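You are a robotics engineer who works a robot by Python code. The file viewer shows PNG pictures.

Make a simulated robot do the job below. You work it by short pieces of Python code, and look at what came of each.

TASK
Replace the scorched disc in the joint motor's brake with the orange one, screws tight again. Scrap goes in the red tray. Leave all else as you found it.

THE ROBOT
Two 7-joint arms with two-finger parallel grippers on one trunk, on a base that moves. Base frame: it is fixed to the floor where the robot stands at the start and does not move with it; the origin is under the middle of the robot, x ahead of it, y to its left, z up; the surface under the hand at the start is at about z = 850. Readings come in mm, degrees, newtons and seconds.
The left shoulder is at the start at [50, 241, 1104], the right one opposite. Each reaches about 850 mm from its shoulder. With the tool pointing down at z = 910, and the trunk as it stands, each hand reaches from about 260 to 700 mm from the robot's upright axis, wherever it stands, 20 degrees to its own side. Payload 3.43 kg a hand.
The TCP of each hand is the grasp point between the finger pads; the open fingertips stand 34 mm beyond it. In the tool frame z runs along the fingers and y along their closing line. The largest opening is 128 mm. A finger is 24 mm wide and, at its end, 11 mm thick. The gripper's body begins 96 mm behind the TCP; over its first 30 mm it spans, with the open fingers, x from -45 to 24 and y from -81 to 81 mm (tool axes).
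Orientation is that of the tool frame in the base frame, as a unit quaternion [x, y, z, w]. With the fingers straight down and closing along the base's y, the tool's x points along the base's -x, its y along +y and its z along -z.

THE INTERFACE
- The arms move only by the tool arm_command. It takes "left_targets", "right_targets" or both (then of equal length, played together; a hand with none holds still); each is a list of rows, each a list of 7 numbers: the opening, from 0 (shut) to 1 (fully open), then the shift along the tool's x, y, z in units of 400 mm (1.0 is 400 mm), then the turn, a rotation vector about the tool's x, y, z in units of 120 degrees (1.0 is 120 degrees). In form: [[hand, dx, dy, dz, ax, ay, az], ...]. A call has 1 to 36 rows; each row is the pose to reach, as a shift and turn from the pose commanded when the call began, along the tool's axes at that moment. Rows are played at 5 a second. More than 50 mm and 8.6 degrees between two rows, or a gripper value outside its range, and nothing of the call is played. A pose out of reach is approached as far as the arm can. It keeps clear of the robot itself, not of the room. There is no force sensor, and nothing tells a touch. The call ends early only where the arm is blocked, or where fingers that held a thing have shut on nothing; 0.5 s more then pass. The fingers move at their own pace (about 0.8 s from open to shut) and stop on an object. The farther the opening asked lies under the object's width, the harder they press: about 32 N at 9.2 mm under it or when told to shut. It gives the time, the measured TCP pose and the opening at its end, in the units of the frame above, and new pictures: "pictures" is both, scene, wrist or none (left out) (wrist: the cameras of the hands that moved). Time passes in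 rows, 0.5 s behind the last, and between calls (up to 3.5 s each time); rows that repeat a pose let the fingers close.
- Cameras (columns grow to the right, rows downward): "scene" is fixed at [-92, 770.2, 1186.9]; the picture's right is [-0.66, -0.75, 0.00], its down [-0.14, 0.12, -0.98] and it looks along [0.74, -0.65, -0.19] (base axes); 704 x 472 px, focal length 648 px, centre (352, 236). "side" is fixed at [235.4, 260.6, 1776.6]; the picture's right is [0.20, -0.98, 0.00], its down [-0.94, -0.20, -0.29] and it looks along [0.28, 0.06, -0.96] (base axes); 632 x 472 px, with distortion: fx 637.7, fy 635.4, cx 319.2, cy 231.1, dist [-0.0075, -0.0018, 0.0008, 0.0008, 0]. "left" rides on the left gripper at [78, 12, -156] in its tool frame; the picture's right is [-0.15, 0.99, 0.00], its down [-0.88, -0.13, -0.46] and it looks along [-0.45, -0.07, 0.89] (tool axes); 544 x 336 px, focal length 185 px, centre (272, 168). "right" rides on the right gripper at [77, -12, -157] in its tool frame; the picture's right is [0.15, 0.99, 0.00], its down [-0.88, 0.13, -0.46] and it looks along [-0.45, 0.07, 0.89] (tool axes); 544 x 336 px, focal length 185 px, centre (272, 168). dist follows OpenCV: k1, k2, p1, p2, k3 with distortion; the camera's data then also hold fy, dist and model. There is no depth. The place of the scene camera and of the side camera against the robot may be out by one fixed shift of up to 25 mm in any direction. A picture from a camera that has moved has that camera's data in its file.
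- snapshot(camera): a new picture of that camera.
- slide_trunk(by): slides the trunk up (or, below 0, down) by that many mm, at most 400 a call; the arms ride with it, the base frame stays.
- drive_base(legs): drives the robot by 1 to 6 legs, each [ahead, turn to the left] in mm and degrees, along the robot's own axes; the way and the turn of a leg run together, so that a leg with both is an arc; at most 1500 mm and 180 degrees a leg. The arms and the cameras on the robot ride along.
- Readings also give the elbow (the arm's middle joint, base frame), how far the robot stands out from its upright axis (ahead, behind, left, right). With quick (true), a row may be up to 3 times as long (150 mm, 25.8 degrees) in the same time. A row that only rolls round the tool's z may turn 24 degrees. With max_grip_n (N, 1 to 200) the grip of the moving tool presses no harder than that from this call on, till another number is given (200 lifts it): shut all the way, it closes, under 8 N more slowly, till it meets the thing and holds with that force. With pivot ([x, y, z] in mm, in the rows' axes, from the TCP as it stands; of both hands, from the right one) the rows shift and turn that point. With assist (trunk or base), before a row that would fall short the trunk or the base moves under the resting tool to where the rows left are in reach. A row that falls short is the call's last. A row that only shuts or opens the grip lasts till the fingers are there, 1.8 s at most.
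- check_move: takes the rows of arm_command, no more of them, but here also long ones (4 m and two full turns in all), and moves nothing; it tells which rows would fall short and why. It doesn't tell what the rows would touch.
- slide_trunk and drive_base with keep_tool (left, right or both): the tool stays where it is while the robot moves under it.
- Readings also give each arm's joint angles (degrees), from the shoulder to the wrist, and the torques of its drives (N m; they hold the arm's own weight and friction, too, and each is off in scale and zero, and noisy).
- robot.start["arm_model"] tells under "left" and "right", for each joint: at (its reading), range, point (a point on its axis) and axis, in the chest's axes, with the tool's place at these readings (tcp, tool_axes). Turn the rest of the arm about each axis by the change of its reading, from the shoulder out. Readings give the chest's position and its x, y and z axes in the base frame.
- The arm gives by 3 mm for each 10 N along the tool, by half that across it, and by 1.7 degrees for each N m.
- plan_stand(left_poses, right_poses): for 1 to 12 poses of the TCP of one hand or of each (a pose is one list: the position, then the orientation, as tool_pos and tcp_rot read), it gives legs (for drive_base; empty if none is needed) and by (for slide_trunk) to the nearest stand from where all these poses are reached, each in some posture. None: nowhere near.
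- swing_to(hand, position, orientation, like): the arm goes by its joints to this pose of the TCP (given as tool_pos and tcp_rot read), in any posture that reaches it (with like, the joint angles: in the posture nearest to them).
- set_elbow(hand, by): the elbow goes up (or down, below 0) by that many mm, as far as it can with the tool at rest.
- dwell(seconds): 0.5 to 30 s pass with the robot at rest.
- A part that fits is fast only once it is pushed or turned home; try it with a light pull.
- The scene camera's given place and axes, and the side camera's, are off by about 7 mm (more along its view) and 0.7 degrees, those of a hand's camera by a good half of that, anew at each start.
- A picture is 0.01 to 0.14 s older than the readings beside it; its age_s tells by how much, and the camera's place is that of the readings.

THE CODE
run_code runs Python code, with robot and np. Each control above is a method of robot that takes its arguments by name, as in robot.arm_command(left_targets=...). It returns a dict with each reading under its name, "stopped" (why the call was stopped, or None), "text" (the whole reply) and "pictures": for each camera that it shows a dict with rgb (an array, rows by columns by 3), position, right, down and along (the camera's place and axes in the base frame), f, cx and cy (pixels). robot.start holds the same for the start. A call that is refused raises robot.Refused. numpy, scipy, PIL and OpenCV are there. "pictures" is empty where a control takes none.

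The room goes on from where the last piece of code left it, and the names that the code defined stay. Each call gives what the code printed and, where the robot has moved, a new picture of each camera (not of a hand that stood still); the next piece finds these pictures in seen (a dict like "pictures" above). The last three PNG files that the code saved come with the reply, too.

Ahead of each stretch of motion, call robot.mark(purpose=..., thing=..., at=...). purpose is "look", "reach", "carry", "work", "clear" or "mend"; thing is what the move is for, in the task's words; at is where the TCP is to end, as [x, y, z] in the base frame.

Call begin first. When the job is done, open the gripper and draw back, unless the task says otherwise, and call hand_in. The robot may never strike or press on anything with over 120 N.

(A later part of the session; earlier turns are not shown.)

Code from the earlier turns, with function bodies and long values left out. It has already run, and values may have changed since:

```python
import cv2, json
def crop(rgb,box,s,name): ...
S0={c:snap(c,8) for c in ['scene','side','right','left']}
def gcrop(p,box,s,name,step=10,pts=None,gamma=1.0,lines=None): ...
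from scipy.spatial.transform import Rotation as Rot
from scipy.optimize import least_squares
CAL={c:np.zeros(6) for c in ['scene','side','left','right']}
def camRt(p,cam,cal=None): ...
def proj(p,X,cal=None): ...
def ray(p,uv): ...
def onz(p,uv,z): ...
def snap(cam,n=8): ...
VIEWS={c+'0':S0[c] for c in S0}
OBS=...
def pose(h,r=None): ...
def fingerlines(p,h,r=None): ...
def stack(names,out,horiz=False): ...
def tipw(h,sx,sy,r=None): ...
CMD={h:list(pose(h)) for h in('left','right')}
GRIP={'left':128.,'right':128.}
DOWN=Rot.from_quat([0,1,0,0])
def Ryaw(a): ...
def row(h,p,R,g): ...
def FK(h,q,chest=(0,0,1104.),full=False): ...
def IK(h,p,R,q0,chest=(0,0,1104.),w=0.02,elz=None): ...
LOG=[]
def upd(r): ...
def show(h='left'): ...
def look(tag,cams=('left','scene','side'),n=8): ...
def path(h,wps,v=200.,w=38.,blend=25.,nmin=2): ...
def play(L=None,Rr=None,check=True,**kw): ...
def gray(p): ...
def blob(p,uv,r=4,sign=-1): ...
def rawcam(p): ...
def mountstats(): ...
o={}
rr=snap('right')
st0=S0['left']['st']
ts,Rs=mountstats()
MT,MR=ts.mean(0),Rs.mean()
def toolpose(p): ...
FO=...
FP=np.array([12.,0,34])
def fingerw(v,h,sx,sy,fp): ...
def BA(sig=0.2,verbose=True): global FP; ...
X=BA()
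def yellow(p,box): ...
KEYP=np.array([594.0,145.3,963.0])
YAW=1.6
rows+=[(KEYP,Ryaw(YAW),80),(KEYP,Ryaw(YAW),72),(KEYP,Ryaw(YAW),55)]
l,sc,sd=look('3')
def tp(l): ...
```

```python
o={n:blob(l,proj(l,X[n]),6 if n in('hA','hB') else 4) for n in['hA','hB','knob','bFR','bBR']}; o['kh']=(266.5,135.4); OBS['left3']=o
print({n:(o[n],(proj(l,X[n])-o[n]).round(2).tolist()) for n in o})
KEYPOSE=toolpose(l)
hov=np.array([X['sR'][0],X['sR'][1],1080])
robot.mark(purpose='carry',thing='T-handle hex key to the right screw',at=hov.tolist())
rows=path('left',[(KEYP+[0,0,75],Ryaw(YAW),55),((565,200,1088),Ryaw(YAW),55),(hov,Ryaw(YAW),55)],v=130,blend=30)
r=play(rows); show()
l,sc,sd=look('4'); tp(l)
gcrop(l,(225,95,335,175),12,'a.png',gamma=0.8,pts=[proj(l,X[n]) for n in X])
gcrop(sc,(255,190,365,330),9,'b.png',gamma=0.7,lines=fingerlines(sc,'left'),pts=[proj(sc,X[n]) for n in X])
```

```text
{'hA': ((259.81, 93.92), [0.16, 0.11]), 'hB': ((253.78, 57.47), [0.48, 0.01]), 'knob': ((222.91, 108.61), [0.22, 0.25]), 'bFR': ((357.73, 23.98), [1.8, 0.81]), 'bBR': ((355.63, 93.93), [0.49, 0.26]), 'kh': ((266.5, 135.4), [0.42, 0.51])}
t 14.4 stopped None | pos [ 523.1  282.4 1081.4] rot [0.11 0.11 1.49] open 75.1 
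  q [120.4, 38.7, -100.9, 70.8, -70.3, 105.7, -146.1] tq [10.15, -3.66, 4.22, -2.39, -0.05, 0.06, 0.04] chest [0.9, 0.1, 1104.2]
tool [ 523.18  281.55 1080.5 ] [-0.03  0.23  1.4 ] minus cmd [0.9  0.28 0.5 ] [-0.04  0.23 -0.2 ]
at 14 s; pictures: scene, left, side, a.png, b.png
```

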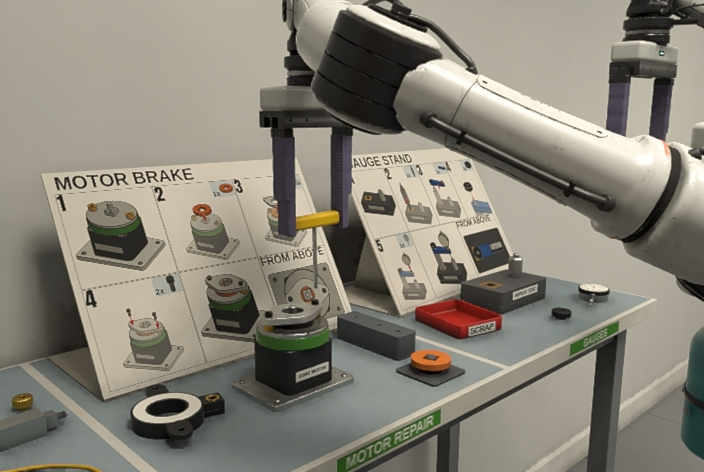

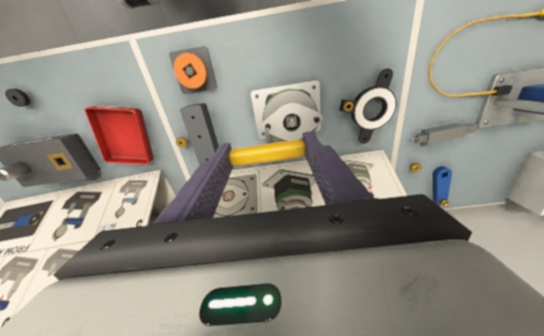

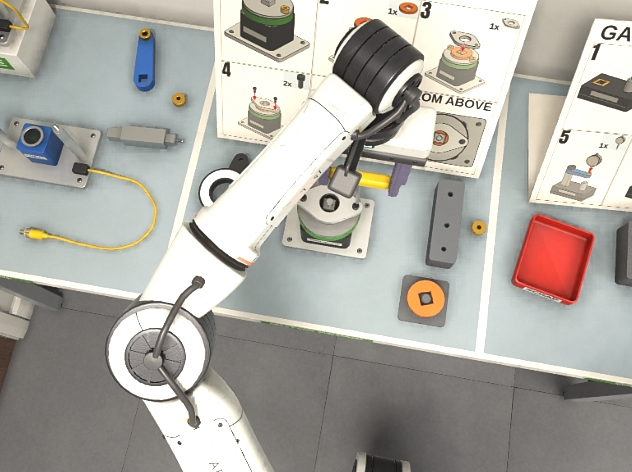

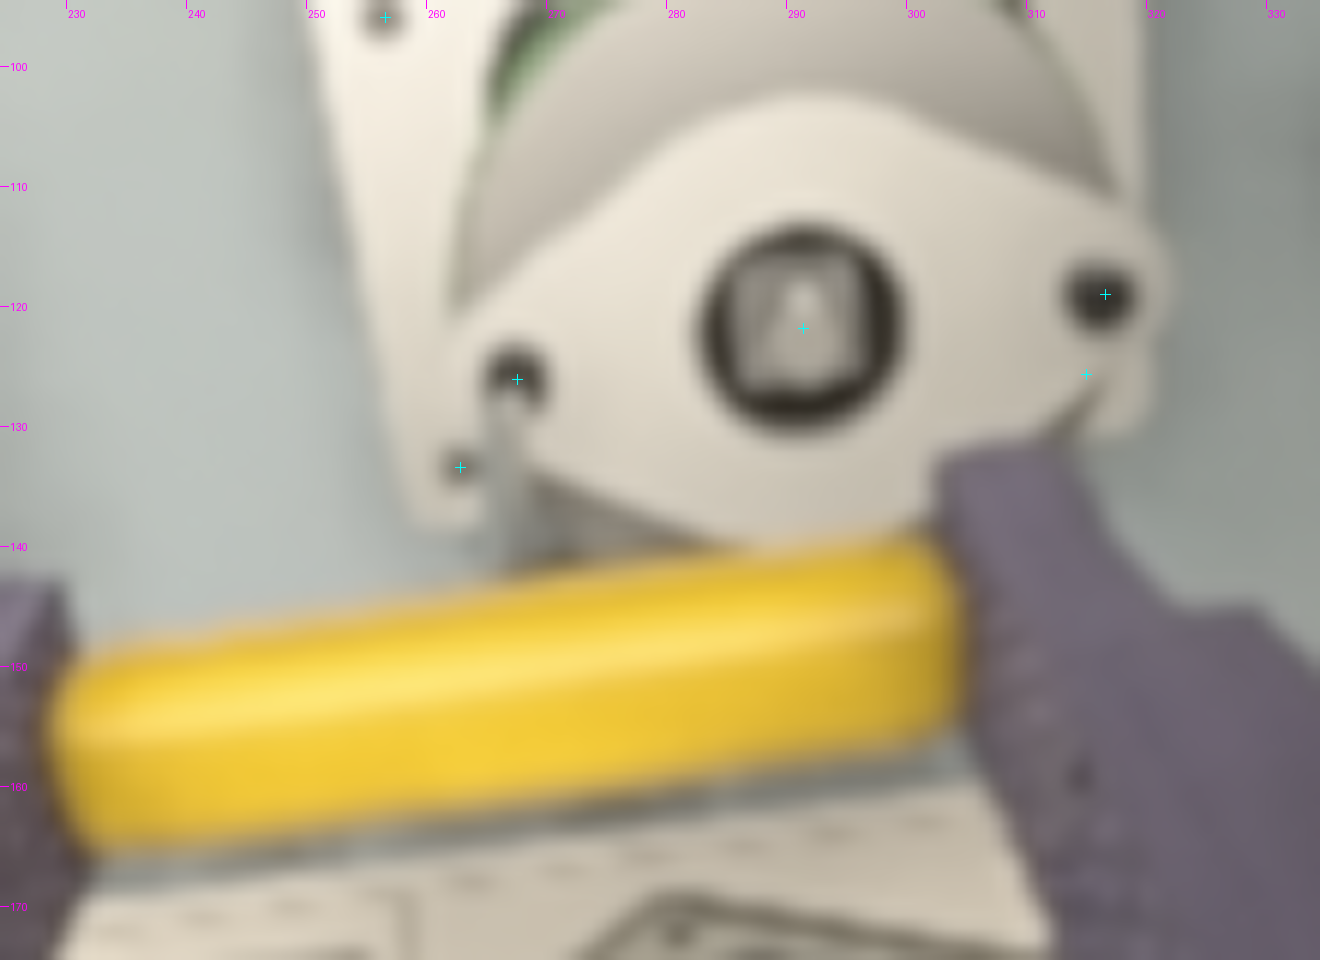

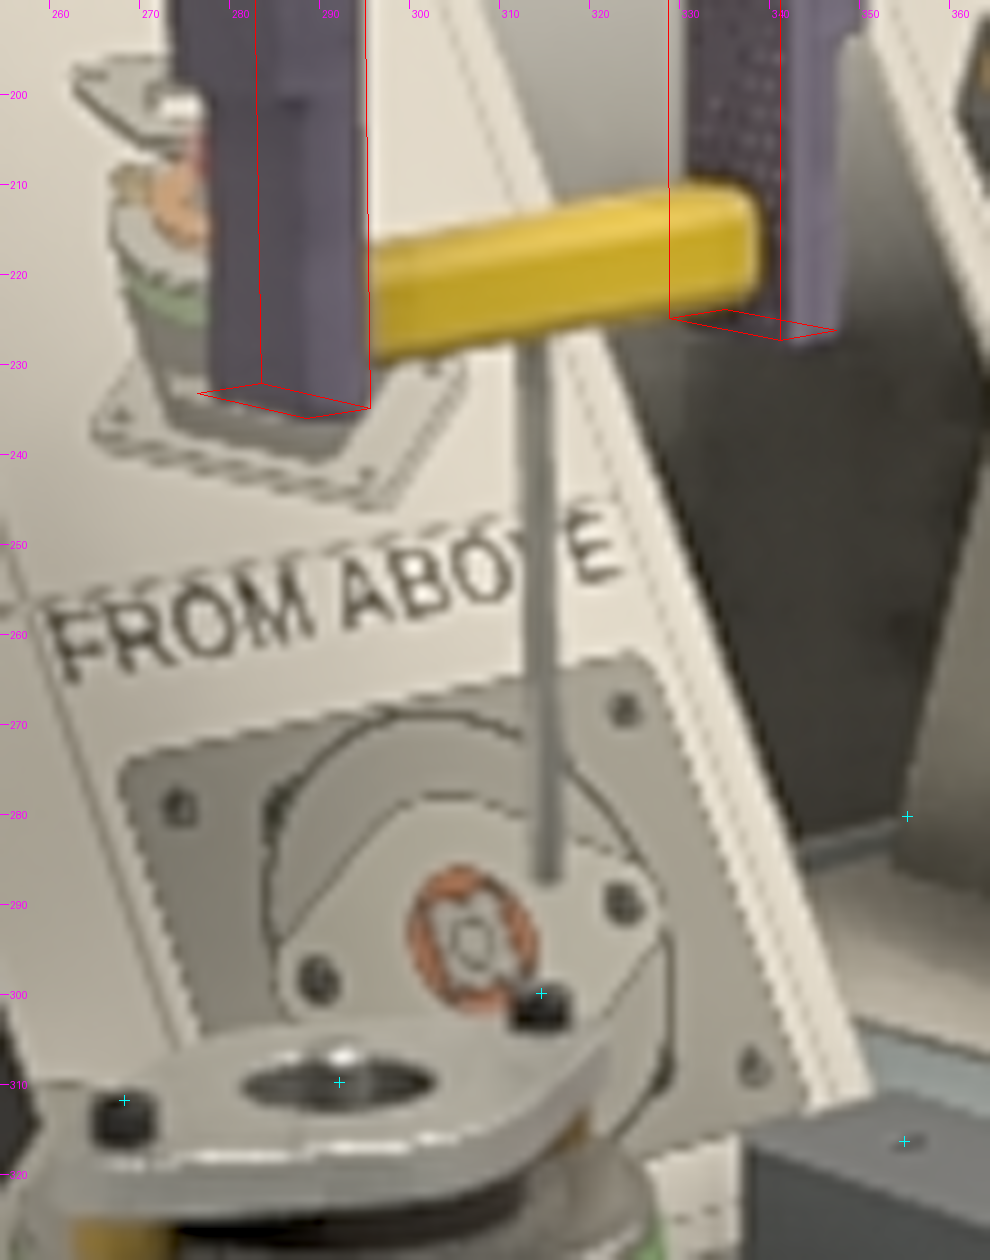

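```python
del OBS['left3']['bFR']; del OBS['left2']['bFR']
o={n:blob(l,proj(l,X[n]),3) for n in['hA','hB','knob','bFR','bFL']}
o.update(pc=(291.35,121.95),sL=(316.4,119.3))
def ring(p,c0,z,r0,dr=2.5,sign=0,angs=None,ch=None,ret=False):
    """fit a horizontal circle's edge near radius r0 around c0 (xy) at height z"""
    from scipy.ndimage import map_coordinates
    g=gray(p) if ch is None else p['f32']@np.array(ch,float); c=np.array(c0[:2],float); angs=np.radians(np.arange(0,360,6) if angs is None else angs)
    for it in range(2):
        rs=np.arange(r0-dr,r0+dr,0.05); pts=[]
        for a in angs:
            W=np.stack([c[0]+rs*np.cos(a),c[1]+rs*np.sin(a),0*rs+z],1); uv=proj(p,W)
            x0,y0=np.maximum(np.floor(uv.min(0)).astype(int)-6,0); x1,y1=np.ceil(uv.max(0)).astype(int)+7
            pr=map_coordinates(g[y0:y1,x0:x1],[uv[:,1]-y0,uv[:,0]-x0],order=3,mode='nearest'); d=np.gradient(pr); d=np.abs(d) if sign==0 else d*sign
            w=np.clip(d-0.6*d.max(),0,None); k=(w*rs).sum()/max(w.sum(),1e-9); pts.append(c+k*np.array([np.cos(a),np.sin(a)]))
        pts=np.array(pts); s=least_squares(lambda x:np.linalg.norm(pts-x[:2],axis=1)-x[2],[c[0],c[1],r0],loss='soft_l1',f_scale=.2); c=s.x[:2]; r0=s.x[2]
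    return np.array([c[0],c[1],z]),r0,np.std(s.fun)
for v in['side0','left1','left2','left3','left4']:
    print(v,'pc',ring(VIEWS[v],X['pc'],X['pc'][2],13.5,sign=1))
for v in['side0','left0','left1','left4','right0']:
    print(v,'dc',ring(VIEWS[v],X['dc'],X['dc'][2]-3,27.5,dr=4,sign=-1,ch=[1,0,-1]))
OBS['left4']=o
FO+=[('scene4','left',1,1,(295.3,235.2),.5),('scene4','left',1,-1,(342.5,228),.5)]
X=BA()
g=gray(sc)
print(g[280:292,310:321].round(0))
print(gray(l)[121:144,261:273].round(0))
```

```text
side0 pc (array([521.32, 318.02, 949.53]), np.float64(13.994019043816364), np.float64(0.18476184852700153))
left1 pc (array([521.5 , 318.12, 949.53]), np.float64(12.98533220230453), np.float64(0.24390283504074053))
left2 pc (array([521.9 , 317.66, 949.53]), np.float64(13.552573264346103), np.float64(0.20880370064832718))
left3 pc (array([521.8 , 316.34, 949.53]), np.float64(13.525854353029365), np.float64(0.18562986415026259))
left4 pc (array([521.78, 317.77, 949.53]), np.float64(13.228661151578576), np.float64(0.10987475353841479))
side0 dc (array([431.54, 155.54, 868.02]), np.float64(27.51410534468825), np.float64(0.2107417786281691))
left0 dc (array([430.38, 155.63, 868.02]), np.float64(27.969237631318425), np.float64(0.3535762701379564))
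left1 dc (array([431.72, 155.44, 868.02]), np.float64(27.958788790456925), np.float64(0.1356624652543631))
left4 dc (array([431.44, 154.97, 868.02]), np.float64(27.869465962307792), np.float64(0.1474867056136973))
right0 dc (array([431.37, 156.62, 868.02]), np.float64(28.01223953621569), np.float64(0.39478622408604547))
scene [ -2.46  -9.48 -24.35  -0.46   0.68  -0.14] [0.93 1.23 1.05 0.07 0.06 0.09]
side [-12.17  -4.36 -13.1   -0.16  -0.     0.31] [1.97 1.93 1.34 0.12 0.13 0.07]
left [ 4.93  5.36  7.86  0.35  0.35 -0.12] [0.32 0.43 0.74 0.06 0.06 0.07]
right [-1.52 -1.21  2.47  0.1   0.13 -0.02] [0.72 0.89 1.27 0.11 0.1  0.06]
FP [11.92  1.17 34.02] [0.18 0.2  0.69]
sL [520.56 354.72 954.89] [0.34 0.32 0.8 ]
sR [522.35 281.06 954.77] [0.32 0.29 0.79]
pc [521.58 317.83 949.32] [0.32 0.29 0.79]
bFL [483.15 370.86 857.83] [0.42 0.37 0.86]
bFR [486.33 263.23 857.79] [0.38 0.35 0.84]
bBR [559.84 265.02 858.58] [0.38 0.39 1.09]
bBL [556.88 372.8  857.9 ] [0.57 0.44 0.92]
kh [593.06 145.02 885.04] [0.37 0.28 0.87]
hA [542.88 143.55 884.93] [0.31 0.27 0.84]
hB [506.15 142.65 885.01] [0.3  0.28 0.82]
dc [430.86 155.68 871.03] [0.35 0.35 0.81]
knob [556.5   92.18 864.79] [0.35 0.35 1.14]
hc [593.11 145.01 942.16] [0.35 0.28 0.86]
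side0 rms 0.09 worst hB [ 0.12 -0.16]
scene0 rms 0.11 worst hB [0.21 0.12]
right0 rms 0.19 worst bFL [-0.47  0.14]
left0 rms 0.30 worst dc [0.02 0.7 ]
left1 rms 0.18 worst hc [0.33 0.4 ]
left2 rms 0.11 worst kh [-0.07 -0.24]
right2 rms 0.19 worst sR [0.42 0.1 ]
left3 rms 0.16 worst kh [0.22 0.32]
left4 rms 0.08 worst sL [ 0.07 -0.16]
FO [('scene0', [-0.3, -0.1]), ('scene0', [-0.1, 0.0]), ('scene0', [0.5, 0.4]), ('scene0', [0.2, 0.1]), ('side0', [-0.2, 0.6]), ('right0', [0.8, 0.4]), ('right0', [0.7, 0.3]), ('right0', [0.6, 0.1]), ('right0', [0.1, 0.1]), ('left0', [-0.6, 0.0]), ('left0', [-0.4, -0.1]), ('left0', [-0.1, 0.2]), ('left0', [-0.4, -0.1]), ('scene1', [-0.8, -0.5]), ('scene1', [-0.9, -0.5]), ('scene1', [-0.4, 0.0]), ('side1', [0.6, -0.0]), ('scene2', [-0.2, -0.3]), ('scene2', [-0.3, 0.4]), ('scene2', [-0.0, 0.5]), ('left2', [-0.3, -0.3]), ('left2', [-0.2, -0.3]), ('left2', [0.2, -0.3]), ('left2', [-0.5, -0.7]), ('scene4', [0.1, 0.3]), ('scene4', [-0.1, -0.4])]
[[137. 104.  92. 102. 103.  79.  76. 100. 133. 134. 137.]
 [144. 141. 140. 124. 107.  79.  75.  98. 130. 134. 133.]
 [141. 144. 144. 123. 100.  76.  75.  95. 119. 125. 128.]
 [140. 141. 142. 122.  94.  74.  74. 100. 132.  99. 101.]
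 [140. 141. 143. 129.  96.  74.  74. 107. 154. 152. 147.]
 [142. 142. 143. 128.  95.  72.  73. 111. 154. 154. 153.]
 [146. 145. 144. 126.  92.  68.  70. 110. 150. 150. 148.]
 [131. 147. 147. 128.  95.  69.  72. 109. 147. 149. 148.]
 [ 68. 115. 145. 146. 127. 104. 112. 137. 149. 148. 151.]
 [ 58.  79. 117. 149. 148. 144. 145. 147. 148. 147. 152.]
 [ 91.  72.  87. 143. 149. 146. 145. 145. 146. 146. 151.]
 [ 91.  65.  86.  98. 144. 147. 144. 145. 145. 146. 150.]]
[[197. 183. 184. 198. 209. 214. 215. 215. 214. 213. 212. 211.]
 [198. 193. 199. 208. 210. 206. 201. 202. 207. 211. 211. 209.]
 [198. 200. 204. 205. 195. 176. 158. 160. 177. 196. 207. 208.]
 [198. 202. 206. 196. 166. 126. 103. 106. 128. 165. 197. 206.]
 [198. 202. 203. 186. 137.  83.  63.  65.  83. 135. 186. 202.]
 [197. 200. 198. 177. 122.  72.  64.  59.  65. 120. 176. 197.]
 [196. 197. 196. 175. 126. 101. 106.  92.  77. 120. 174. 194.]
 [194. 195. 194. 178. 144. 136. 146. 129. 107. 137. 178. 193.]
 [190. 192. 190. 179. 154. 147. 155. 149. 143. 162. 184. 191.]
 [188. 187. 185. 176. 155. 144. 149. 157. 169. 181. 187. 190.]
 [181. 174. 172. 167. 151. 140. 144. 157. 177. 187. 188. 189.]
 [167. 145. 137. 141. 140. 137. 141. 153. 172. 185. 188. 189.]
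 [156. 123. 105. 114. 128. 135. 139. 144. 156. 171. 181. 186.]
 [155. 121. 105. 116. 128. 134. 135. 132. 128. 136. 152. 168.]
 [166. 146. 140. 144. 140. 134. 132. 124. 109. 104. 114. 131.]
 [175. 170. 171. 167. 148. 134. 128. 120. 106.  95.  98. 105.]
 [177. 178. 180. 171. 150. 133. 124. 117. 106.  97.  98. 101.]
 [171. 171. 170. 161. 145. 132. 121. 114. 107. 101.  99. 101.]
 [158. 156. 150. 141. 136. 131. 119. 110. 107. 103.  98. 100.]
 [154. 150. 142. 134. 134. 130. 116. 107. 102.  97.  90.  92.]
 [157. 154. 148. 140. 136. 129. 113. 102.  95.  88.  83.  87.]
 [158. 156. 153. 146. 138. 128. 113. 105. 104. 103. 106. 110.]
 [157. 157. 156. 152. 145. 138. 130. 128. 130. 133. 138. 143.]]
at 14 s; pictures: none, as the robot has not moved
```

```python
def tri(obs):
    A=np.zeros((3,3));b=np.zeros(3)
    for p,uv in obs:
        t,d=ray(p,uv); M=np.eye(3)-np.outer(d,d); A+=M;b+=M@t
    x=np.linalg.solve(A,b); print('  resid',[(proj(p,x)-uv).round(2).tolist() for p,uv in obs]); return x
def intool(l,W):
    t,R=toolpose(l); return R.inv().apply(W-t)
T=tri([(sc,(315.1,287.55)),(l,(266.55,128.7))]); print(T,intool(l,T))
print('handle in tool',intool(VIEWS['left3'],X['hc']),'hole in tool',intool(VIEWS['left3'],X['kh']))
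print(g[231,308:320].round(0),g[240,308:320].round(0))
c=yellow(l,(220,130,312,172)); M=cv2.moments(c.astype(np.float32)); hu=(M['m10']/M['m00'],M['m01']/M['m00']); print(hu)
H=tri([(sc,(313.5,220.3)),(l,hu)]); print(H,intool(l,H))
ts,Rs=mountstats(); print(ts,MT); print(np.degrees((MR.inv()*Rs).as_rotvec()))
print(gray(S0['scene'])[297:307,309:321].round(0))
print(gray(S0['scene'])[309:319,262:275].round(0))
for n in['sL','sR']:
    for v in['side0','left1','left4']:
        print(n,v,ring(VIEWS[v],X[n],952.2,4.8,dr=2.5,sign=1,angs=np.arange(100,260,6) if (v,n)==('left4','sR') else None))
```

```text
resid [[0.18, 0.02], [0.14, 0.1]]
[521.93 280.13 971.15] [  0.85  -1.33 109.35]
handle in tool [ 0.93 -0.66 19.24] hole in tool [ 0.69 -0.73 76.36]
[202. 199. 205. 207. 111.  78.  75.  91. 158. 202. 186. 195.] [198. 198. 202. 202. 140. 102.  89.  90. 142. 205. 203. 200.]
(266.95156041371683, 152.3534567001077)
  resid [[-0.12, -0.02], [-0.13, -0.09]]
[ 522.79  281.81 1059.25] [ 0.3   0.28 21.24]
[[  2.1   -1.74 175.54]
 [  0.08  -1.14 176.38]
 [  1.1   -0.53 176.88]
 [  0.84  -0.49 175.02]
 [  1.94  -0.89 175.37]] [  1.1   -1.14 176.27]
[[ 0.06 -0.06  0.01]
 [-0.    0.07  0.02]
 [-0.06 -0.01 -0.03]
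 [-0.14 -0.18 -0.1 ]
 [-0.15 -0.12 -0.09]]
[[117. 135. 137.  96.  57.  88. 157. 157. 152. 150. 149. 149.]
 [118.  86.  99.  86.  64. 105. 156. 157. 153. 153. 150. 149.]
 [ 97.  66.  62.  72.  87. 108.  89.  83. 103. 139. 152. 150.]
 [ 78.  86.  61.  53.  56.  51.  42.  51.  65. 101. 152. 152.]
 [100. 102.  60.  27.  22.  16.  25.  37.  37.  90. 155. 155.]
 [117. 117.  68.  22.  12.  17.  21.  22.  26.  84. 146. 149.]
 [137. 136.  75.  20.   6.  12.  18.  15.  23.  75. 126. 124.]
 [138. 138.  94.  56.  50.  43.  43.  45.  61.  93. 124. 121.]
 [137. 137. 135. 125. 121. 108. 106. 110. 129. 126. 129. 132.]
 [136. 134. 137. 135. 133. 130. 130. 127. 128. 128. 133. 135.]]
[[194. 194. 195. 196. 198. 200. 196. 179. 156. 146. 142. 140. 140.]
 [112. 126. 157. 180. 194. 200. 169. 143. 146. 147. 147. 145. 143.]
 [146. 149. 147. 115. 101. 110. 101.  69.  74.  99. 132. 144. 143.]
 [152. 155. 142.  77.  40.  31.  37.  40.  46.  62.  98. 142. 141.]
 [151. 152. 125.  55.  26.  27.  36.  40.  45.  39.  88. 142. 142.]
 [149. 141. 113.  47.  20.  25.  27.  26.  27.  32.  87. 140. 140.]
 [133. 129. 109.  46.  19.  24.  24.  24.  21.  27.  81. 139. 138.]
 [134. 128. 110.  52.  23.  19.  18.  20.  26.  42.  87. 128. 134.]
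 [135. 131. 126.  90.  63.  50.  46.  43.  63.  87. 123. 131. 140.]
 [122. 128. 126. 121. 116. 117. 116. 111. 130. 108. 127. 138. 176.]]
sL side0 (array([520.56, 354.82, 952.2 ]), np.float64(5.42746282526939), np.float64(0.4208047439492244))
sL left1 (array([518.98, 355.37, 952.2 ]), np.float64(5.718569755394013), np.float64(1.8223817027199003))
sL left4 (array([521.47, 354.8 , 952.2 ]), np.float64(4.107355217081655), np.float64(0.3131248126900862))
sR side0 (array([522.59, 280.98, 952.2 ]), np.float64(5.242552745449921), np.float64(0.3213371438880341))
sR left1 (array([523.17, 281.23, 952.2 ]), np.float64(4.04108067760193), np.float64(0.2566864276197365))
sR left4 (array([522.72, 280.95, 952.2 ]), np.float64(3.8937134744428534), np.float64(0.02666542335904357))
at 14 s; pictures: none, as the robot has not moved
```

```python
TIP=intool(l,T)
SR=np.array([522.5,281.0,954.8]); SL=np.array([520.7,354.75,954.9])
tg=CMD['left'][0]+[0.6,0.9,-12]
robot.mark(purpose='reach',thing='right screw, with the key',at=tg.tolist())
r=play(path('left',[(tg,Ryaw(YAW),55)],v=40)); show()
l,sc,sd=look('5'); tp(l)
def tipnow(l):
    t,R=toolpose(l); return t+R.apply(TIP)
print('tip-SR',tipnow(l)-SR)
def zoom(p,W,name,hw=20,s=16,gamma=0.7,pts=None,hh=None,lines=None):
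    u,v=proj(p,W).round().astype(int); hh=hh or hw
    gcrop(p,(max(u-hw,0),max(v-hh,0),u+hw,v+hh),s,name,step=5 if hw<30 else 10,gamma=gamma,pts=None if pts is None else [proj(p,w) for w in pts],lines=None if lines is None else [proj(p,w) for w in lines])
def duo(l,sc,W,name='a.png',pts=None,**k):
    zoom(l,W,'t1.png',pts=pts,**k); zoom(sc,W,'t2.png',pts=pts,**k); stack(['t1.png','t2.png'],name,True)
duo(l,sc,SR,pts=[SR,tipnow(l)])
print(gray(sc)[288:306,309:321].round(0)); print(proj(sc,tipnow(l)),proj(sc,SR))
```

```text
t 15.7 stopped None | pos [ 523.5  282.3 1067.8] rot [0.11 0.11 1.49] open 75.1 
  q [119.3, 39.5, -101.1, 72.3, -70.8, 104.4, -145.6] tq [9.73, -4.37, 4.37, -2.77, -0.01, 0.07, 0.06] chest [1.0, 0.1, 1104.2]
tool [ 523.62  281.98 1067.61] [-0.06  0.22  1.48] minus cmd [ 0.74 -0.19 -0.39] [-0.07  0.22 -0.12]
tip-SR [-0.11 -0.5   3.47]
[[ 47.  70. 116. 128.  97.  80.  78.  98. 152. 151. 148. 152.]
 [ 94.  59.  76.  90.  86.  81.  79.  98. 151. 151. 148. 152.]
 [127.  91.  76.  79.  80.  81.  80.  99. 151. 150. 148. 152.]
 [128.  91.  64.  85.  79.  82.  81. 100. 151. 151. 148. 151.]
 [119. 103.  69.  81.  75.  83.  82. 100. 150. 151. 147. 149.]
 [ 98. 123.  96.  75.  71.  83.  82.  98. 142. 149. 148. 148.]
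 [100. 122.  92.  64.  69.  80.  81.  98. 142. 150. 148. 148.]
 [100. 121. 108.  81.  83.  81.  82. 104. 144. 150. 148. 148.]
 [108. 128. 128.  93.  90.  88.  84. 104. 143. 150. 148. 148.]
 [109. 127. 130.  98.  87.  91.  99. 121. 151. 151. 148. 148.]
 [109.  81.  95.  84.  62.  95. 138. 152. 154. 152. 149. 148.]
 [ 89.  62.  59.  60.  45.  41.  65.  78.  99. 136. 151. 148.]
 [ 72.  81.  56.  46.  44.  18.  28.  40.  59.  99. 151. 151.]
 [ 93.  97.  57.  26.  25.  19.  28.  35.  36.  89. 153. 153.]
 [114. 114.  65.  22.  13.  18.  22.  22.  26.  83. 144. 147.]
 [133. 131.  71.  19.   7.  13.  17.  16.  22.  74. 123. 121.]
 [135. 134.  91.  55.  49.  42.  42.  44.  60.  91. 121. 119.]
 [133. 134. 133. 122. 119. 106. 104. 107. 126. 124. 128. 131.]]
[314.9  297.17] [314.56 299.8 ]
at 16 s; pictures: scene, left, side, a.png
```

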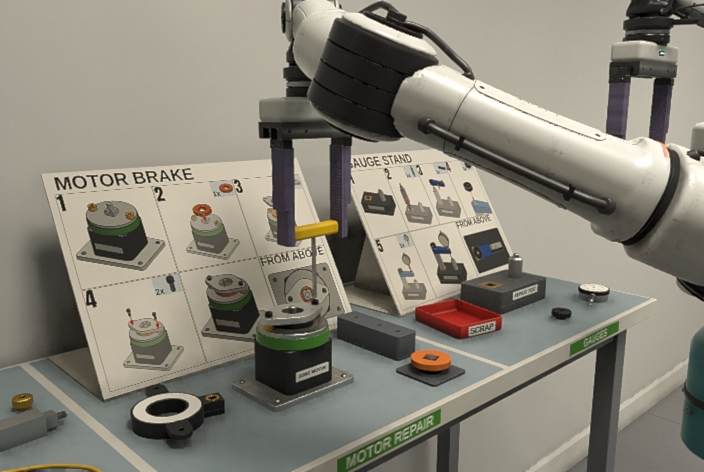

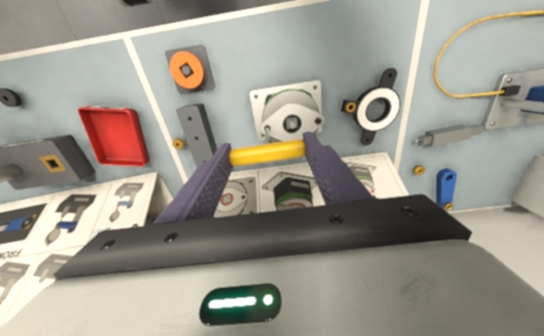

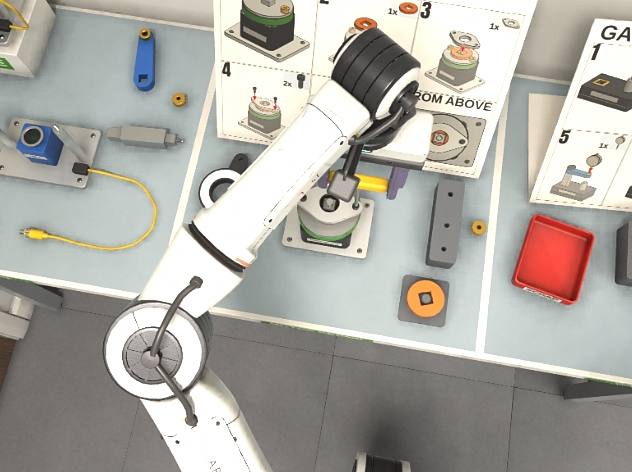

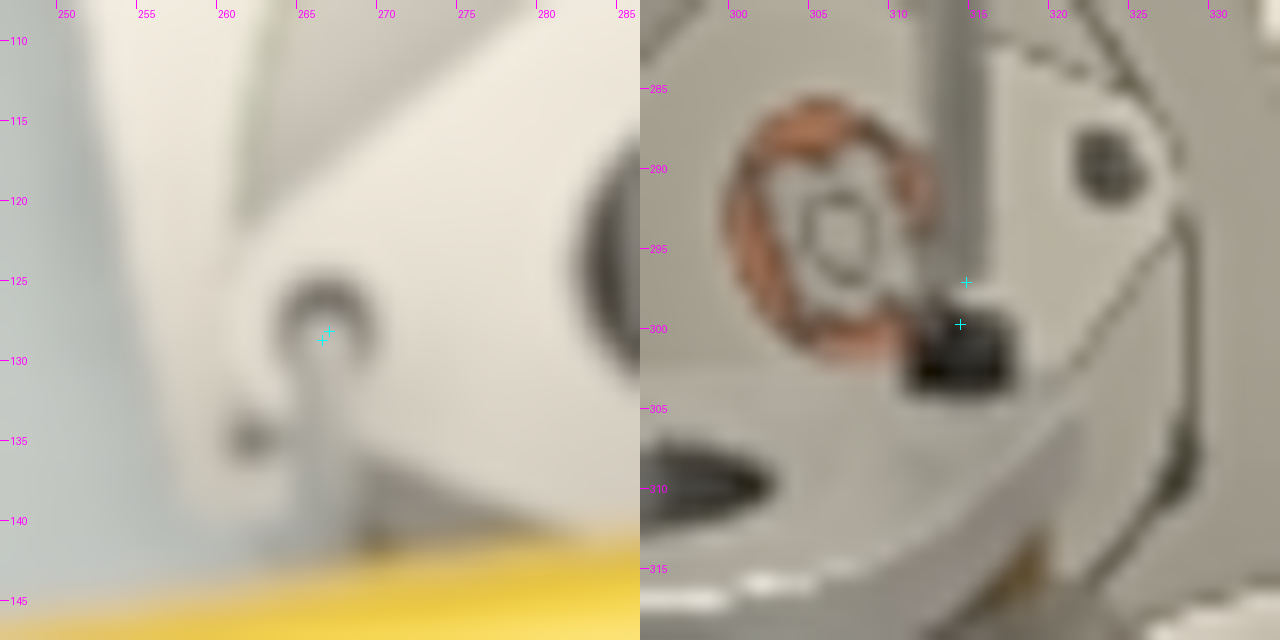

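```python
tg=CMD['left'][0]+[-0.2,0.1,-6.5]
robot.mark(purpose='work',thing='right screw: seat the key',at=tg.tolist())
r=play(path('left',[(tg,Ryaw(YAW),55)],v=20)); show()
l,sc,sd=look('6'); tp(l); print('tip-SR',tipnow(l)-SR)
duo(l,sc,SR,pts=[SR,tipnow(l)])
def handle(l):
    c=yellow(l,(215,125,318,180)); M=cv2.moments(c.astype(np.float32)); return np.array((M['m10']/M['m00'],M['m01']/M['m00'],M['m00']))
print(handle(l),handle(VIEWS['left5']))
```

```text
t 16.6 stopped None | pos [ 522.5  282.6 1061.9] rot [0.11 0.   1.49] open 75.1 
  q [118.8, 40.2, -101.1, 73.4, -71.1, 103.6, -145.2] tq [9.36, -3.19, 4.27, -2.64, 0.07, 0.26, 0.02] chest [1.0, 0.1, 1104.2]
tool [ 523.81  282.34 1061.72] [-0.05  0.07  1.35] minus cmd [1.13 0.08 0.22] [-0.05  0.07 -0.25]
tip-SR [ 0.36 -0.11 -2.43]
[ 266.88  152.38 1275.37] [ 266.91  152.36 1284.28]
at 17 s; pictures: scene, left, side, a.png
```

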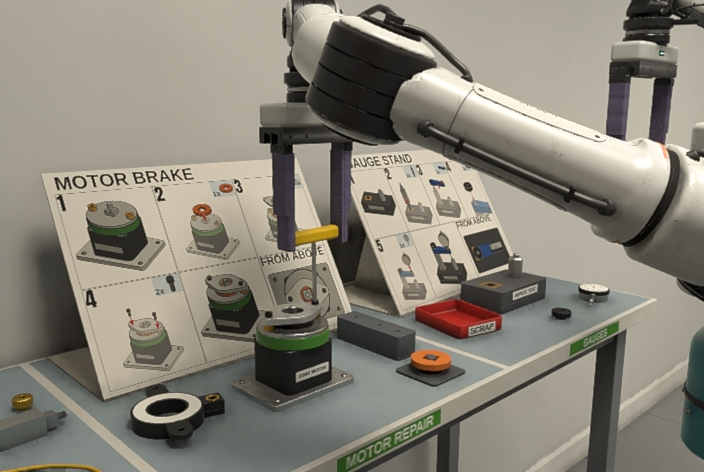

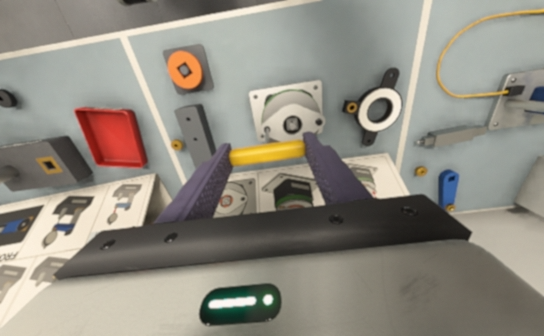

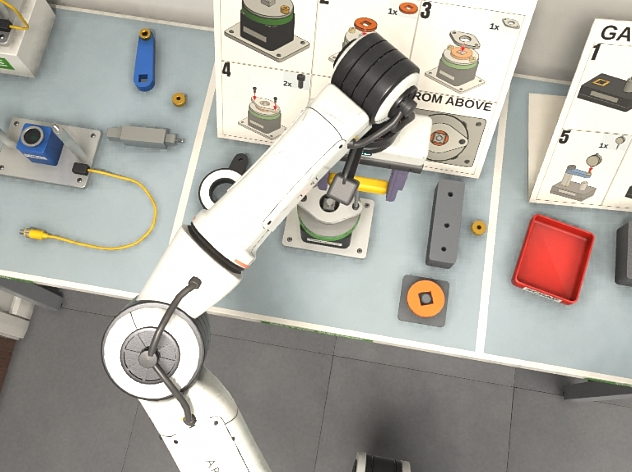

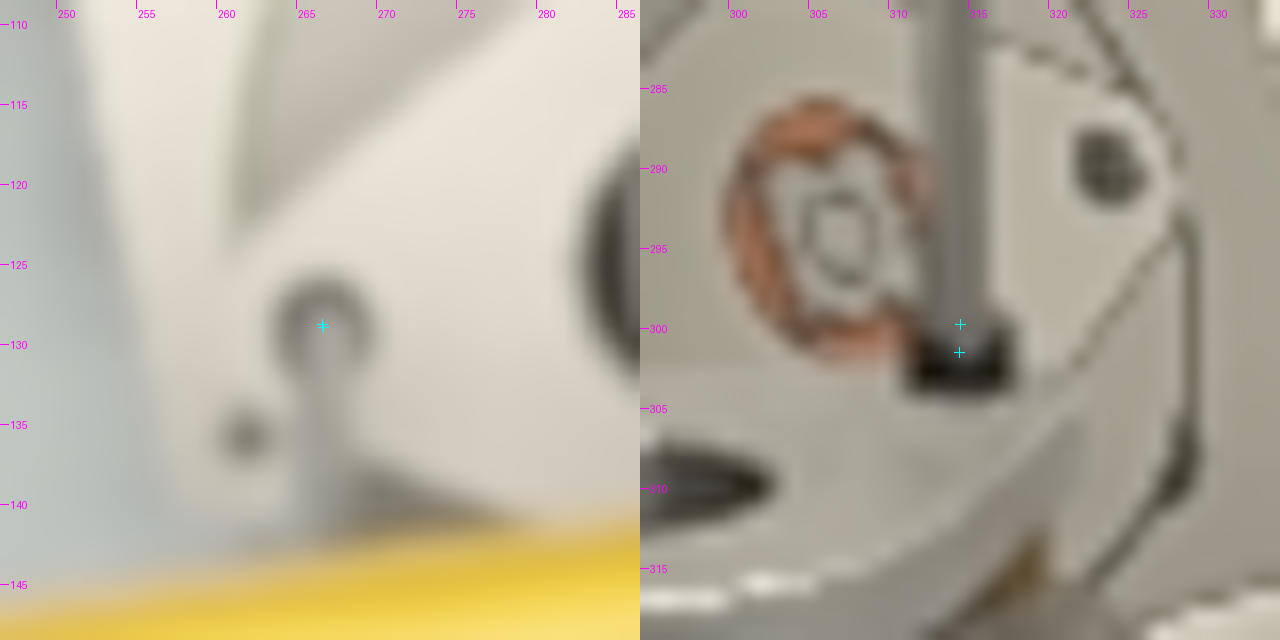

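```python
ECC=np.array([0.8,-1.5,109.35])
def cmdtip(): return CMD['left'][0]+CMD['left'][1].apply(ECC)
def keypose(tip,yaw,g=55): return (np.asarray(tip,float)-Ryaw(yaw).apply(ECC),Ryaw(yaw),g)
def turnrows(tip0,y0,y1,dz=0.,step=22.):
    n=max(2,int(np.ceil(abs(y1-y0)/step+1))); w=np.ones(n); w[0]=w[-1]=.5; k=np.cumsum(w)/w.sum()
    return [keypose(tip0+np.array([0,0,dz*a]),y0+(y1-y0)*a) for a in k]
yaw=YAW; A=cmdtip(); print(A)
robot.mark(purpose='work',thing='right screw: unscrew with the key',at=CMD['left'][0].tolist())
r=play(turnrows(A,yaw,yaw+70,-1.5,step=15)); yaw+=70; show()
l,sc,sd=look('7'); tp(l); print('tip-SR',tipnow(l)-SR,handle(l))
duo(l,sc,SR,pts=[SR,tipnow(l)])
```

```text
[521.93 280.74 952.15]
t 18.1 stopped None | pos [ 521.1  281.7 1061.6] rot [-0.24 -0.24 71.77] open 75.1 
  q [122.9, 39.9, -108.0, 74.6, -67.2, 100.1, -75.4] tq [8.33, -2.37, 2.85, -1.81, -0.06, 0.42, 0.05] chest [-1.2, -0.4, 1104.4]
tool [ 520.31  281.45 1061.43] [-0.45 -0.08 71.91] minus cmd [-0.44 -0.52  1.43] [-0.3  -0.31  0.31]
tip-SR [-0.6  -1.33 -2.71] [ 265.7   152.27 1144.8 ]
at 18 s; pictures: scene, left, side, a.png
```

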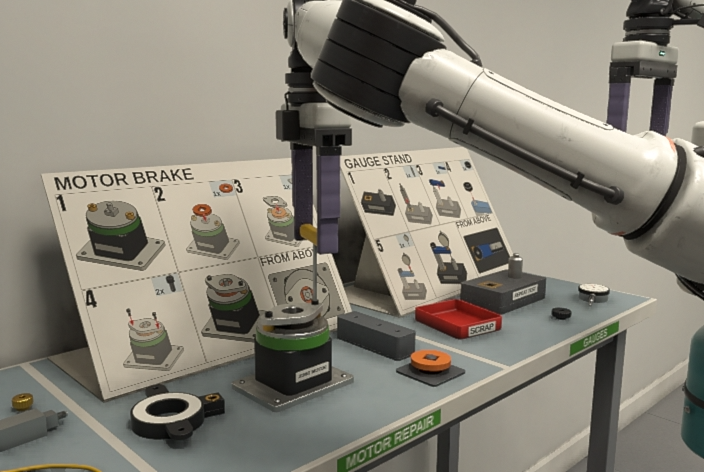

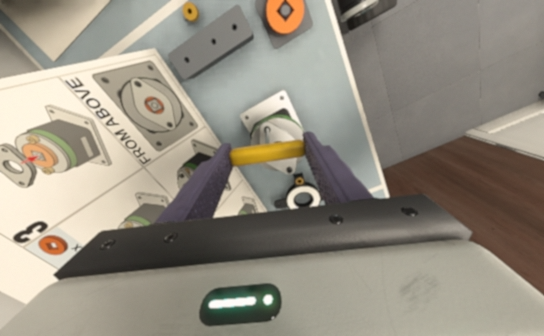

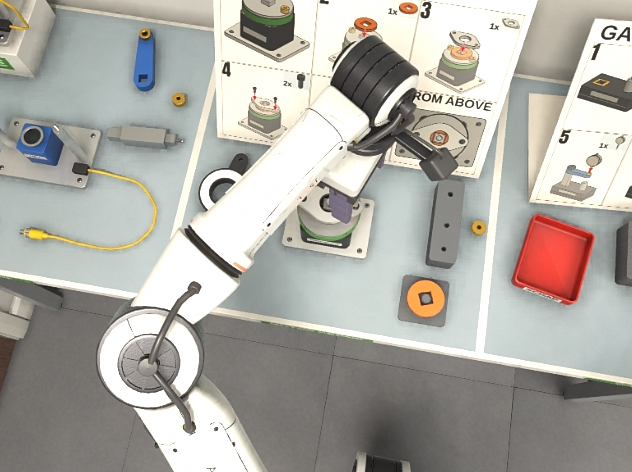

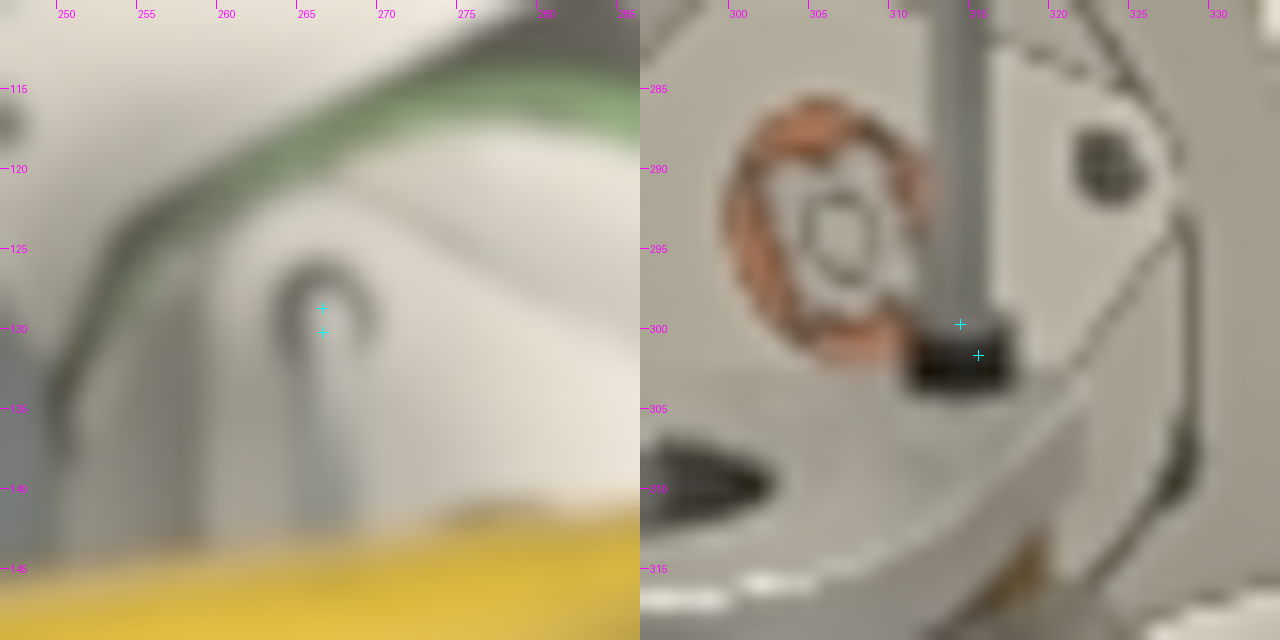

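```python
print([e['robot x, y, heading'] for e in LOG])
def addview(tag,names,r=4):
    l=VIEWS['left'+tag]; o={}
    for n in names:
        if n=='dc':
            c,_,_=ring(l,X['dc'],X['dc'][2]-2,27.7,dr=4,sign=-1,ch=[1,0,-1]); o['dr']=tuple(proj(l,c))
        else: o[n]=blob(l,proj(l,X[n]),r if n[0]!='b' else 3)
    print({n:(proj(l,X[n])-o[n]).round(2).tolist() for n in o if n in X}); OBS.setdefault('left'+tag,{}).update(o)
addview('7',['hA','hB','kh','knob','bFR','bBR'])
addview('6',['hA','hB','knob','bFR','bBR','bFL'],3); addview('5',['hA','hB','knob','bFR','bBR','bFL'],3)
OBS['side0']['kh']=blob(VIEWS['side5'],OBS['side0']['kh'],4); print(OBS['side0']['kh'])
for v in['left1','left2','left3','right0']: OBS[v].pop('kh')
X=BA()
gcrop(l,(160,0,330,150),8,'a.png',gamma=0.8,pts=[proj(l,X[n]) for n in X])
```

```text
[[2.4, 1.9, -0.2], [2.4, 1.9, -0.2], [2.4, 1.9, -0.2], [2.4, 1.9, -0.2], [2.4, 1.9, -0.2], [2.4, 1.9, -0.2], [2.4, 1.9, -0.2]]
{'hA': [0.29, 0.77], 'hB': [0.46, 0.88], 'kh': [0.53, 0.81], 'knob': [0.84, 0.91], 'bFR': [-0.02, 0.97], 'bBR': [0.15, 0.56]}
{'hA': [-0.06, -0.19], 'hB': [0.16, -0.06], 'knob': [0.13, -0.14], 'bFR': [0.17, -0.18], 'bBR': [0.23, -0.29], 'bFL': [-0.03, -0.5]}
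{'hA': [0.19, -0.07], 'hB': [0.24, -0.03], 'knob': [-0.0, 0.03], 'bFR': [0.32, 0.17], 'bBR': [0.18, 0.06], 'bFL': [0.24, 0.11]}
(449.96, 194.03)
scene [ -2.19  -9.33 -23.7   -0.45   0.66  -0.17] [0.92 1.2  1.01 0.07 0.06 0.07]
side [-12.76  -3.23 -11.67  -0.07   0.08   0.31] [1.84 1.91 1.25 0.12 0.11 0.07]
left [ 4.59  5.21  8.51  0.25  0.33 -0.09] [0.3  0.43 0.7  0.05 0.05 0.05]
right [-1.41 -1.5   2.95  0.02  0.07 -0.02] [0.74 0.88 1.31 0.11 0.11 0.06]
FP [11.86  1.02 33.97] [0.18 0.19 0.69]
sL [521.17 354.09 954.51] [0.19 0.23 0.79]
sR [522.91 280.45 954.49] [0.2  0.2  0.78]
pc [522.17 317.21 948.98] [0.19 0.2  0.78]
bFL [484.   370.16 857.47] [0.24 0.22 0.85]
bFR [486.91 262.52 857.64] [0.2  0.19 0.83]
bBR [560.36 264.25 858.86] [0.22 0.2  0.98]
bBL [557.67 372.05 857.48] [0.45 0.34 0.9 ]
kh [593.44 144.5  884.9 ] [0.34 0.26 0.89]
hA [543.4  143.12 884.89] [0.19 0.17 0.83]
hB [506.71 142.18 884.95] [0.16 0.16 0.81]
dc [431.51 155.14 870.87] [0.25 0.24 0.8 ]
knob [557.05  91.78 864.92] [0.25 0.29 1.05]
hc [593.5  144.57 942.08] [0.29 0.22 0.85]
side0 rms 0.10 worst hc [-0.16  0.11]
scene0 rms 0.13 worst pc [0.22 0.09]
right0 rms 0.22 worst bFL [-0.54  0.14]
left0 rms 0.27 worst dc [0.06 0.65]
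left1 rms 0.19 worst hc [0.37 0.37]
left2 rms 0.12 worst hB [-0.26  0.  ]
right2 rms 0.21 worst sR [0.44 0.11]
left3 rms 0.14 worst bBR [0.25 0.17]
left4 rms 0.07 worst hA [-0.11 -0.11]
left7 rms 0.15 worst bFR [-0.24  0.32]
left6 rms 0.18 worst bFL [-0.13 -0.43]
left5 rms 0.11 worst bFL [0.14 0.17]
FO [('scene0', [-0.2, -0.2]), ('scene0', [-0.0, -0.0]), ('scene0', [0.6, 0.3]), ('scene0', [0.4, 0.0]), ('side0', [0.0, 0.7]), ('right0', [0.9, 0.4]), ('right0', [0.8, 0.2]), ('right0', [0.8, 0.1]), ('right0', [0.3, 0.1]), ('left0', [-0.4, -0.1]), ('left0', [-0.1, -0.3]), ('left0', [0.4, -0.1]), ('left0', [0.1, -0.4]), ('scene1', [-0.8, -0.6]), ('scene1', [-0.9, -0.5]), ('scene1', [-0.4, 0.0]), ('side1', [0.3, 0.0]), ('scene2', [-0.1, -0.3]), ('scene2', [-0.3, 0.4]), ('scene2', [-0.1, 0.5]), ('left2', [0.0, -0.5]), ('left2', [0.1, -0.5]), ('left2', [0.6, -0.6]), ('left2', [-0.1, -0.9]), ('scene4', [0.1, 0.2]), ('scene4', [-0.3, -0.4])]
at 18 s; pictures: a.png
```

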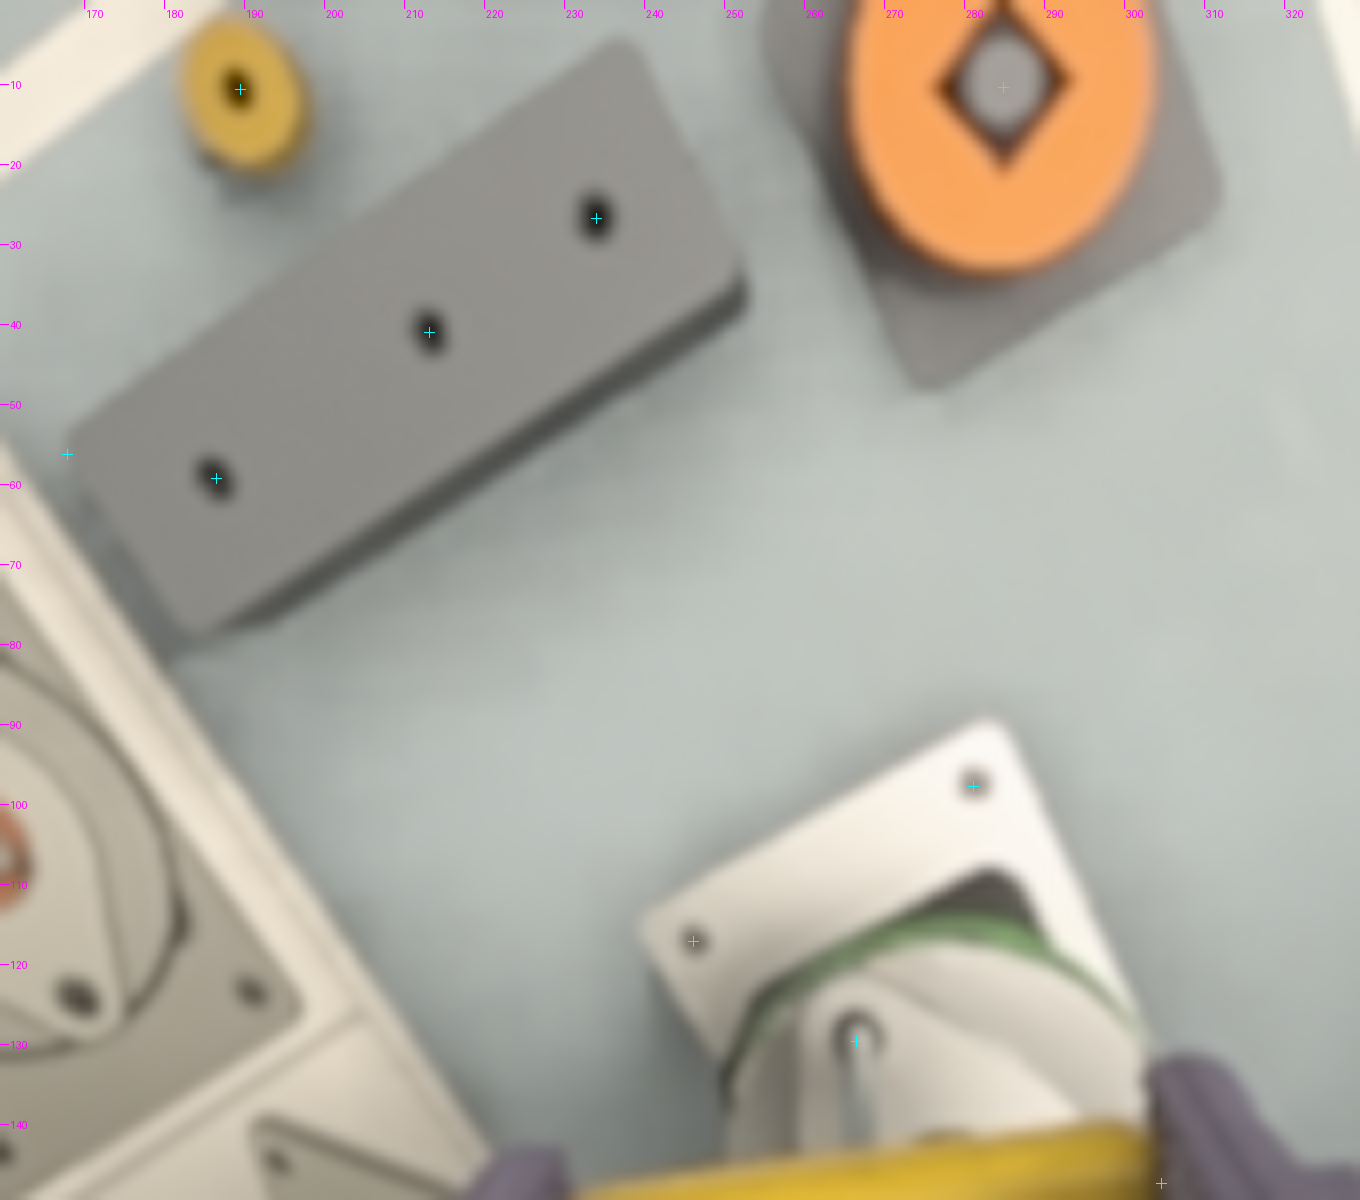

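```python
T=tri([(VIEWS['scene4'],(315.1,287.55)),(VIEWS['left4'],(266.55,128.7))]); TIP=intool(VIEWS['left4'],T); print(TIP)
def solve_ecc(tags):
    Aa=[];b=[]
    for k in tags:
        t,R=toolpose(VIEWS['left'+k]); M=R.as_matrix(); Aa.append(np.hstack([M[:2,:2],-np.eye(2)])); b.append(-t[:2]-M[:2,2]*TIP[2])
    Aa=np.vstack(Aa);b=np.concatenate(b); x=np.linalg.lstsq(Aa,b,rcond=None)[0]; return x,Aa@x-b
print(solve_ecc(['6','7']))
SR=X['sR'].copy(); SL=X['sL'].copy()
for k in'567': print(tipnow(VIEWS['left'+k])-SR)
ECC=np.array([0.2,-1.7,109.35]); A=cmdtip(); print(A)
rows=turnrows(A,yaw,301.6,+0.8)
def playturn(rows,**kw):
    # rotation vectors that run on past 180 degrees
    t0,R0=CMD['left']; out=[]; prev=np.zeros(3)
    for p,R,g in rows:
        x=row('left',p,R,g); rv=np.array(x[4:])*120; n=np.linalg.norm(rv)
        if n>1e-6:
            alt=rv*(n-360)/n
            if np.linalg.norm(alt-prev)<np.linalg.norm(rv-prev): rv=alt
        prev=rv; out.append(x[:4]+(rv/120).tolist())
    c=robot.check_move(left_targets=out)['text']
    if 'every row is in reach' not in c: raise Exception(c)
    r=upd(robot.arm_command(left_targets=out,**kw)); CMD['left']=[np.array(rows[-1][0],float),rows[-1][1]]; GRIP['left']=rows[-1][2]
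    if r['stopped']: print('STOPPED',r['stopped']); print(r['text'][:700])
    return r
r=playturn(rows); yaw=301.6; show()
l,sc,sd=look('8'); tp(l); print('tip-SR',tipnow(l)-SR,handle(l))
duo(l,sc,SR,pts=[SR,tipnow(l)])
print(gray(sc)[295:307,309:321].round(0))
```

```text
resid [[0.18, 0.02], [0.13, 0.09]]
[  0.4   -1.79 109.5 ]
(array([  0.49,  -2.62, 523.24, 279.6 ]), array([ 0.,  0., -0.,  0.]))
[-0.06 -0.4   3.63]
[ 0.4  -0.02 -2.27]
[-0.42 -0.5  -2.55]
[522.31 281.25 950.65]
t 20.8 stopped None | pos [ 525.3  282.4 1062. ] rot [ -0.12  -0.48 -58.05] open 75.1 
  q [132.6, 35.4, -126.0, 73.2, -55.7, 92.3, 149.6] tq [8.16, -4.49, 3.09, -3.34, 0.09, 0.61, 0.01] chest [0.2, -0.8, 1104.5]
tool [ 526.31  281.74 1061.38] [ -0.11  -0.26 -58.12] minus cmd [ 2.45 -0.23  0.58] [-0.22 -0.17  0.28]
tip-SR [ 1.98  0.27 -2.62] [ 268.25  152.42 1135.25]
[[102. 124. 111.  81.  75.  78.  75.  97. 157. 156. 152. 152.]
 [112. 131. 132.  90.  75.  77.  74.  95. 156. 156. 152. 152.]
 [112. 130. 133.  96.  80.  77.  74.  95. 157. 158. 153. 152.]
 [112.  84.  95.  85.  82.  78.  74.  90. 144. 155. 154. 152.]
 [ 92.  70.  59.  63.  78.  79.  78.  75.  80. 114. 153. 154.]
 [ 74.  83.  51.  31.  39.  55.  64.  57.  48.  93. 156. 155.]
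 [ 95.  98.  56.  19.  15.  24.  31.  27.  32.  92. 159. 158.]
 [113. 111.  63.  19.  14.  18.  22.  19.  24.  80. 144. 149.]
 [128. 125.  76.  29.  10.  12.  16.  18.  34.  68. 110. 114.]
 [129. 130. 116.  80.  52.  50.  55.  61.  84.  97. 109. 110.]
 [130. 128. 131. 127. 117. 119. 126. 126. 123. 122. 121. 124.]
 [130. 127. 127. 129. 126. 125. 125. 122. 118. 120. 125. 131.]]
at 21 s; pictures: scene, left, side, a.png
```

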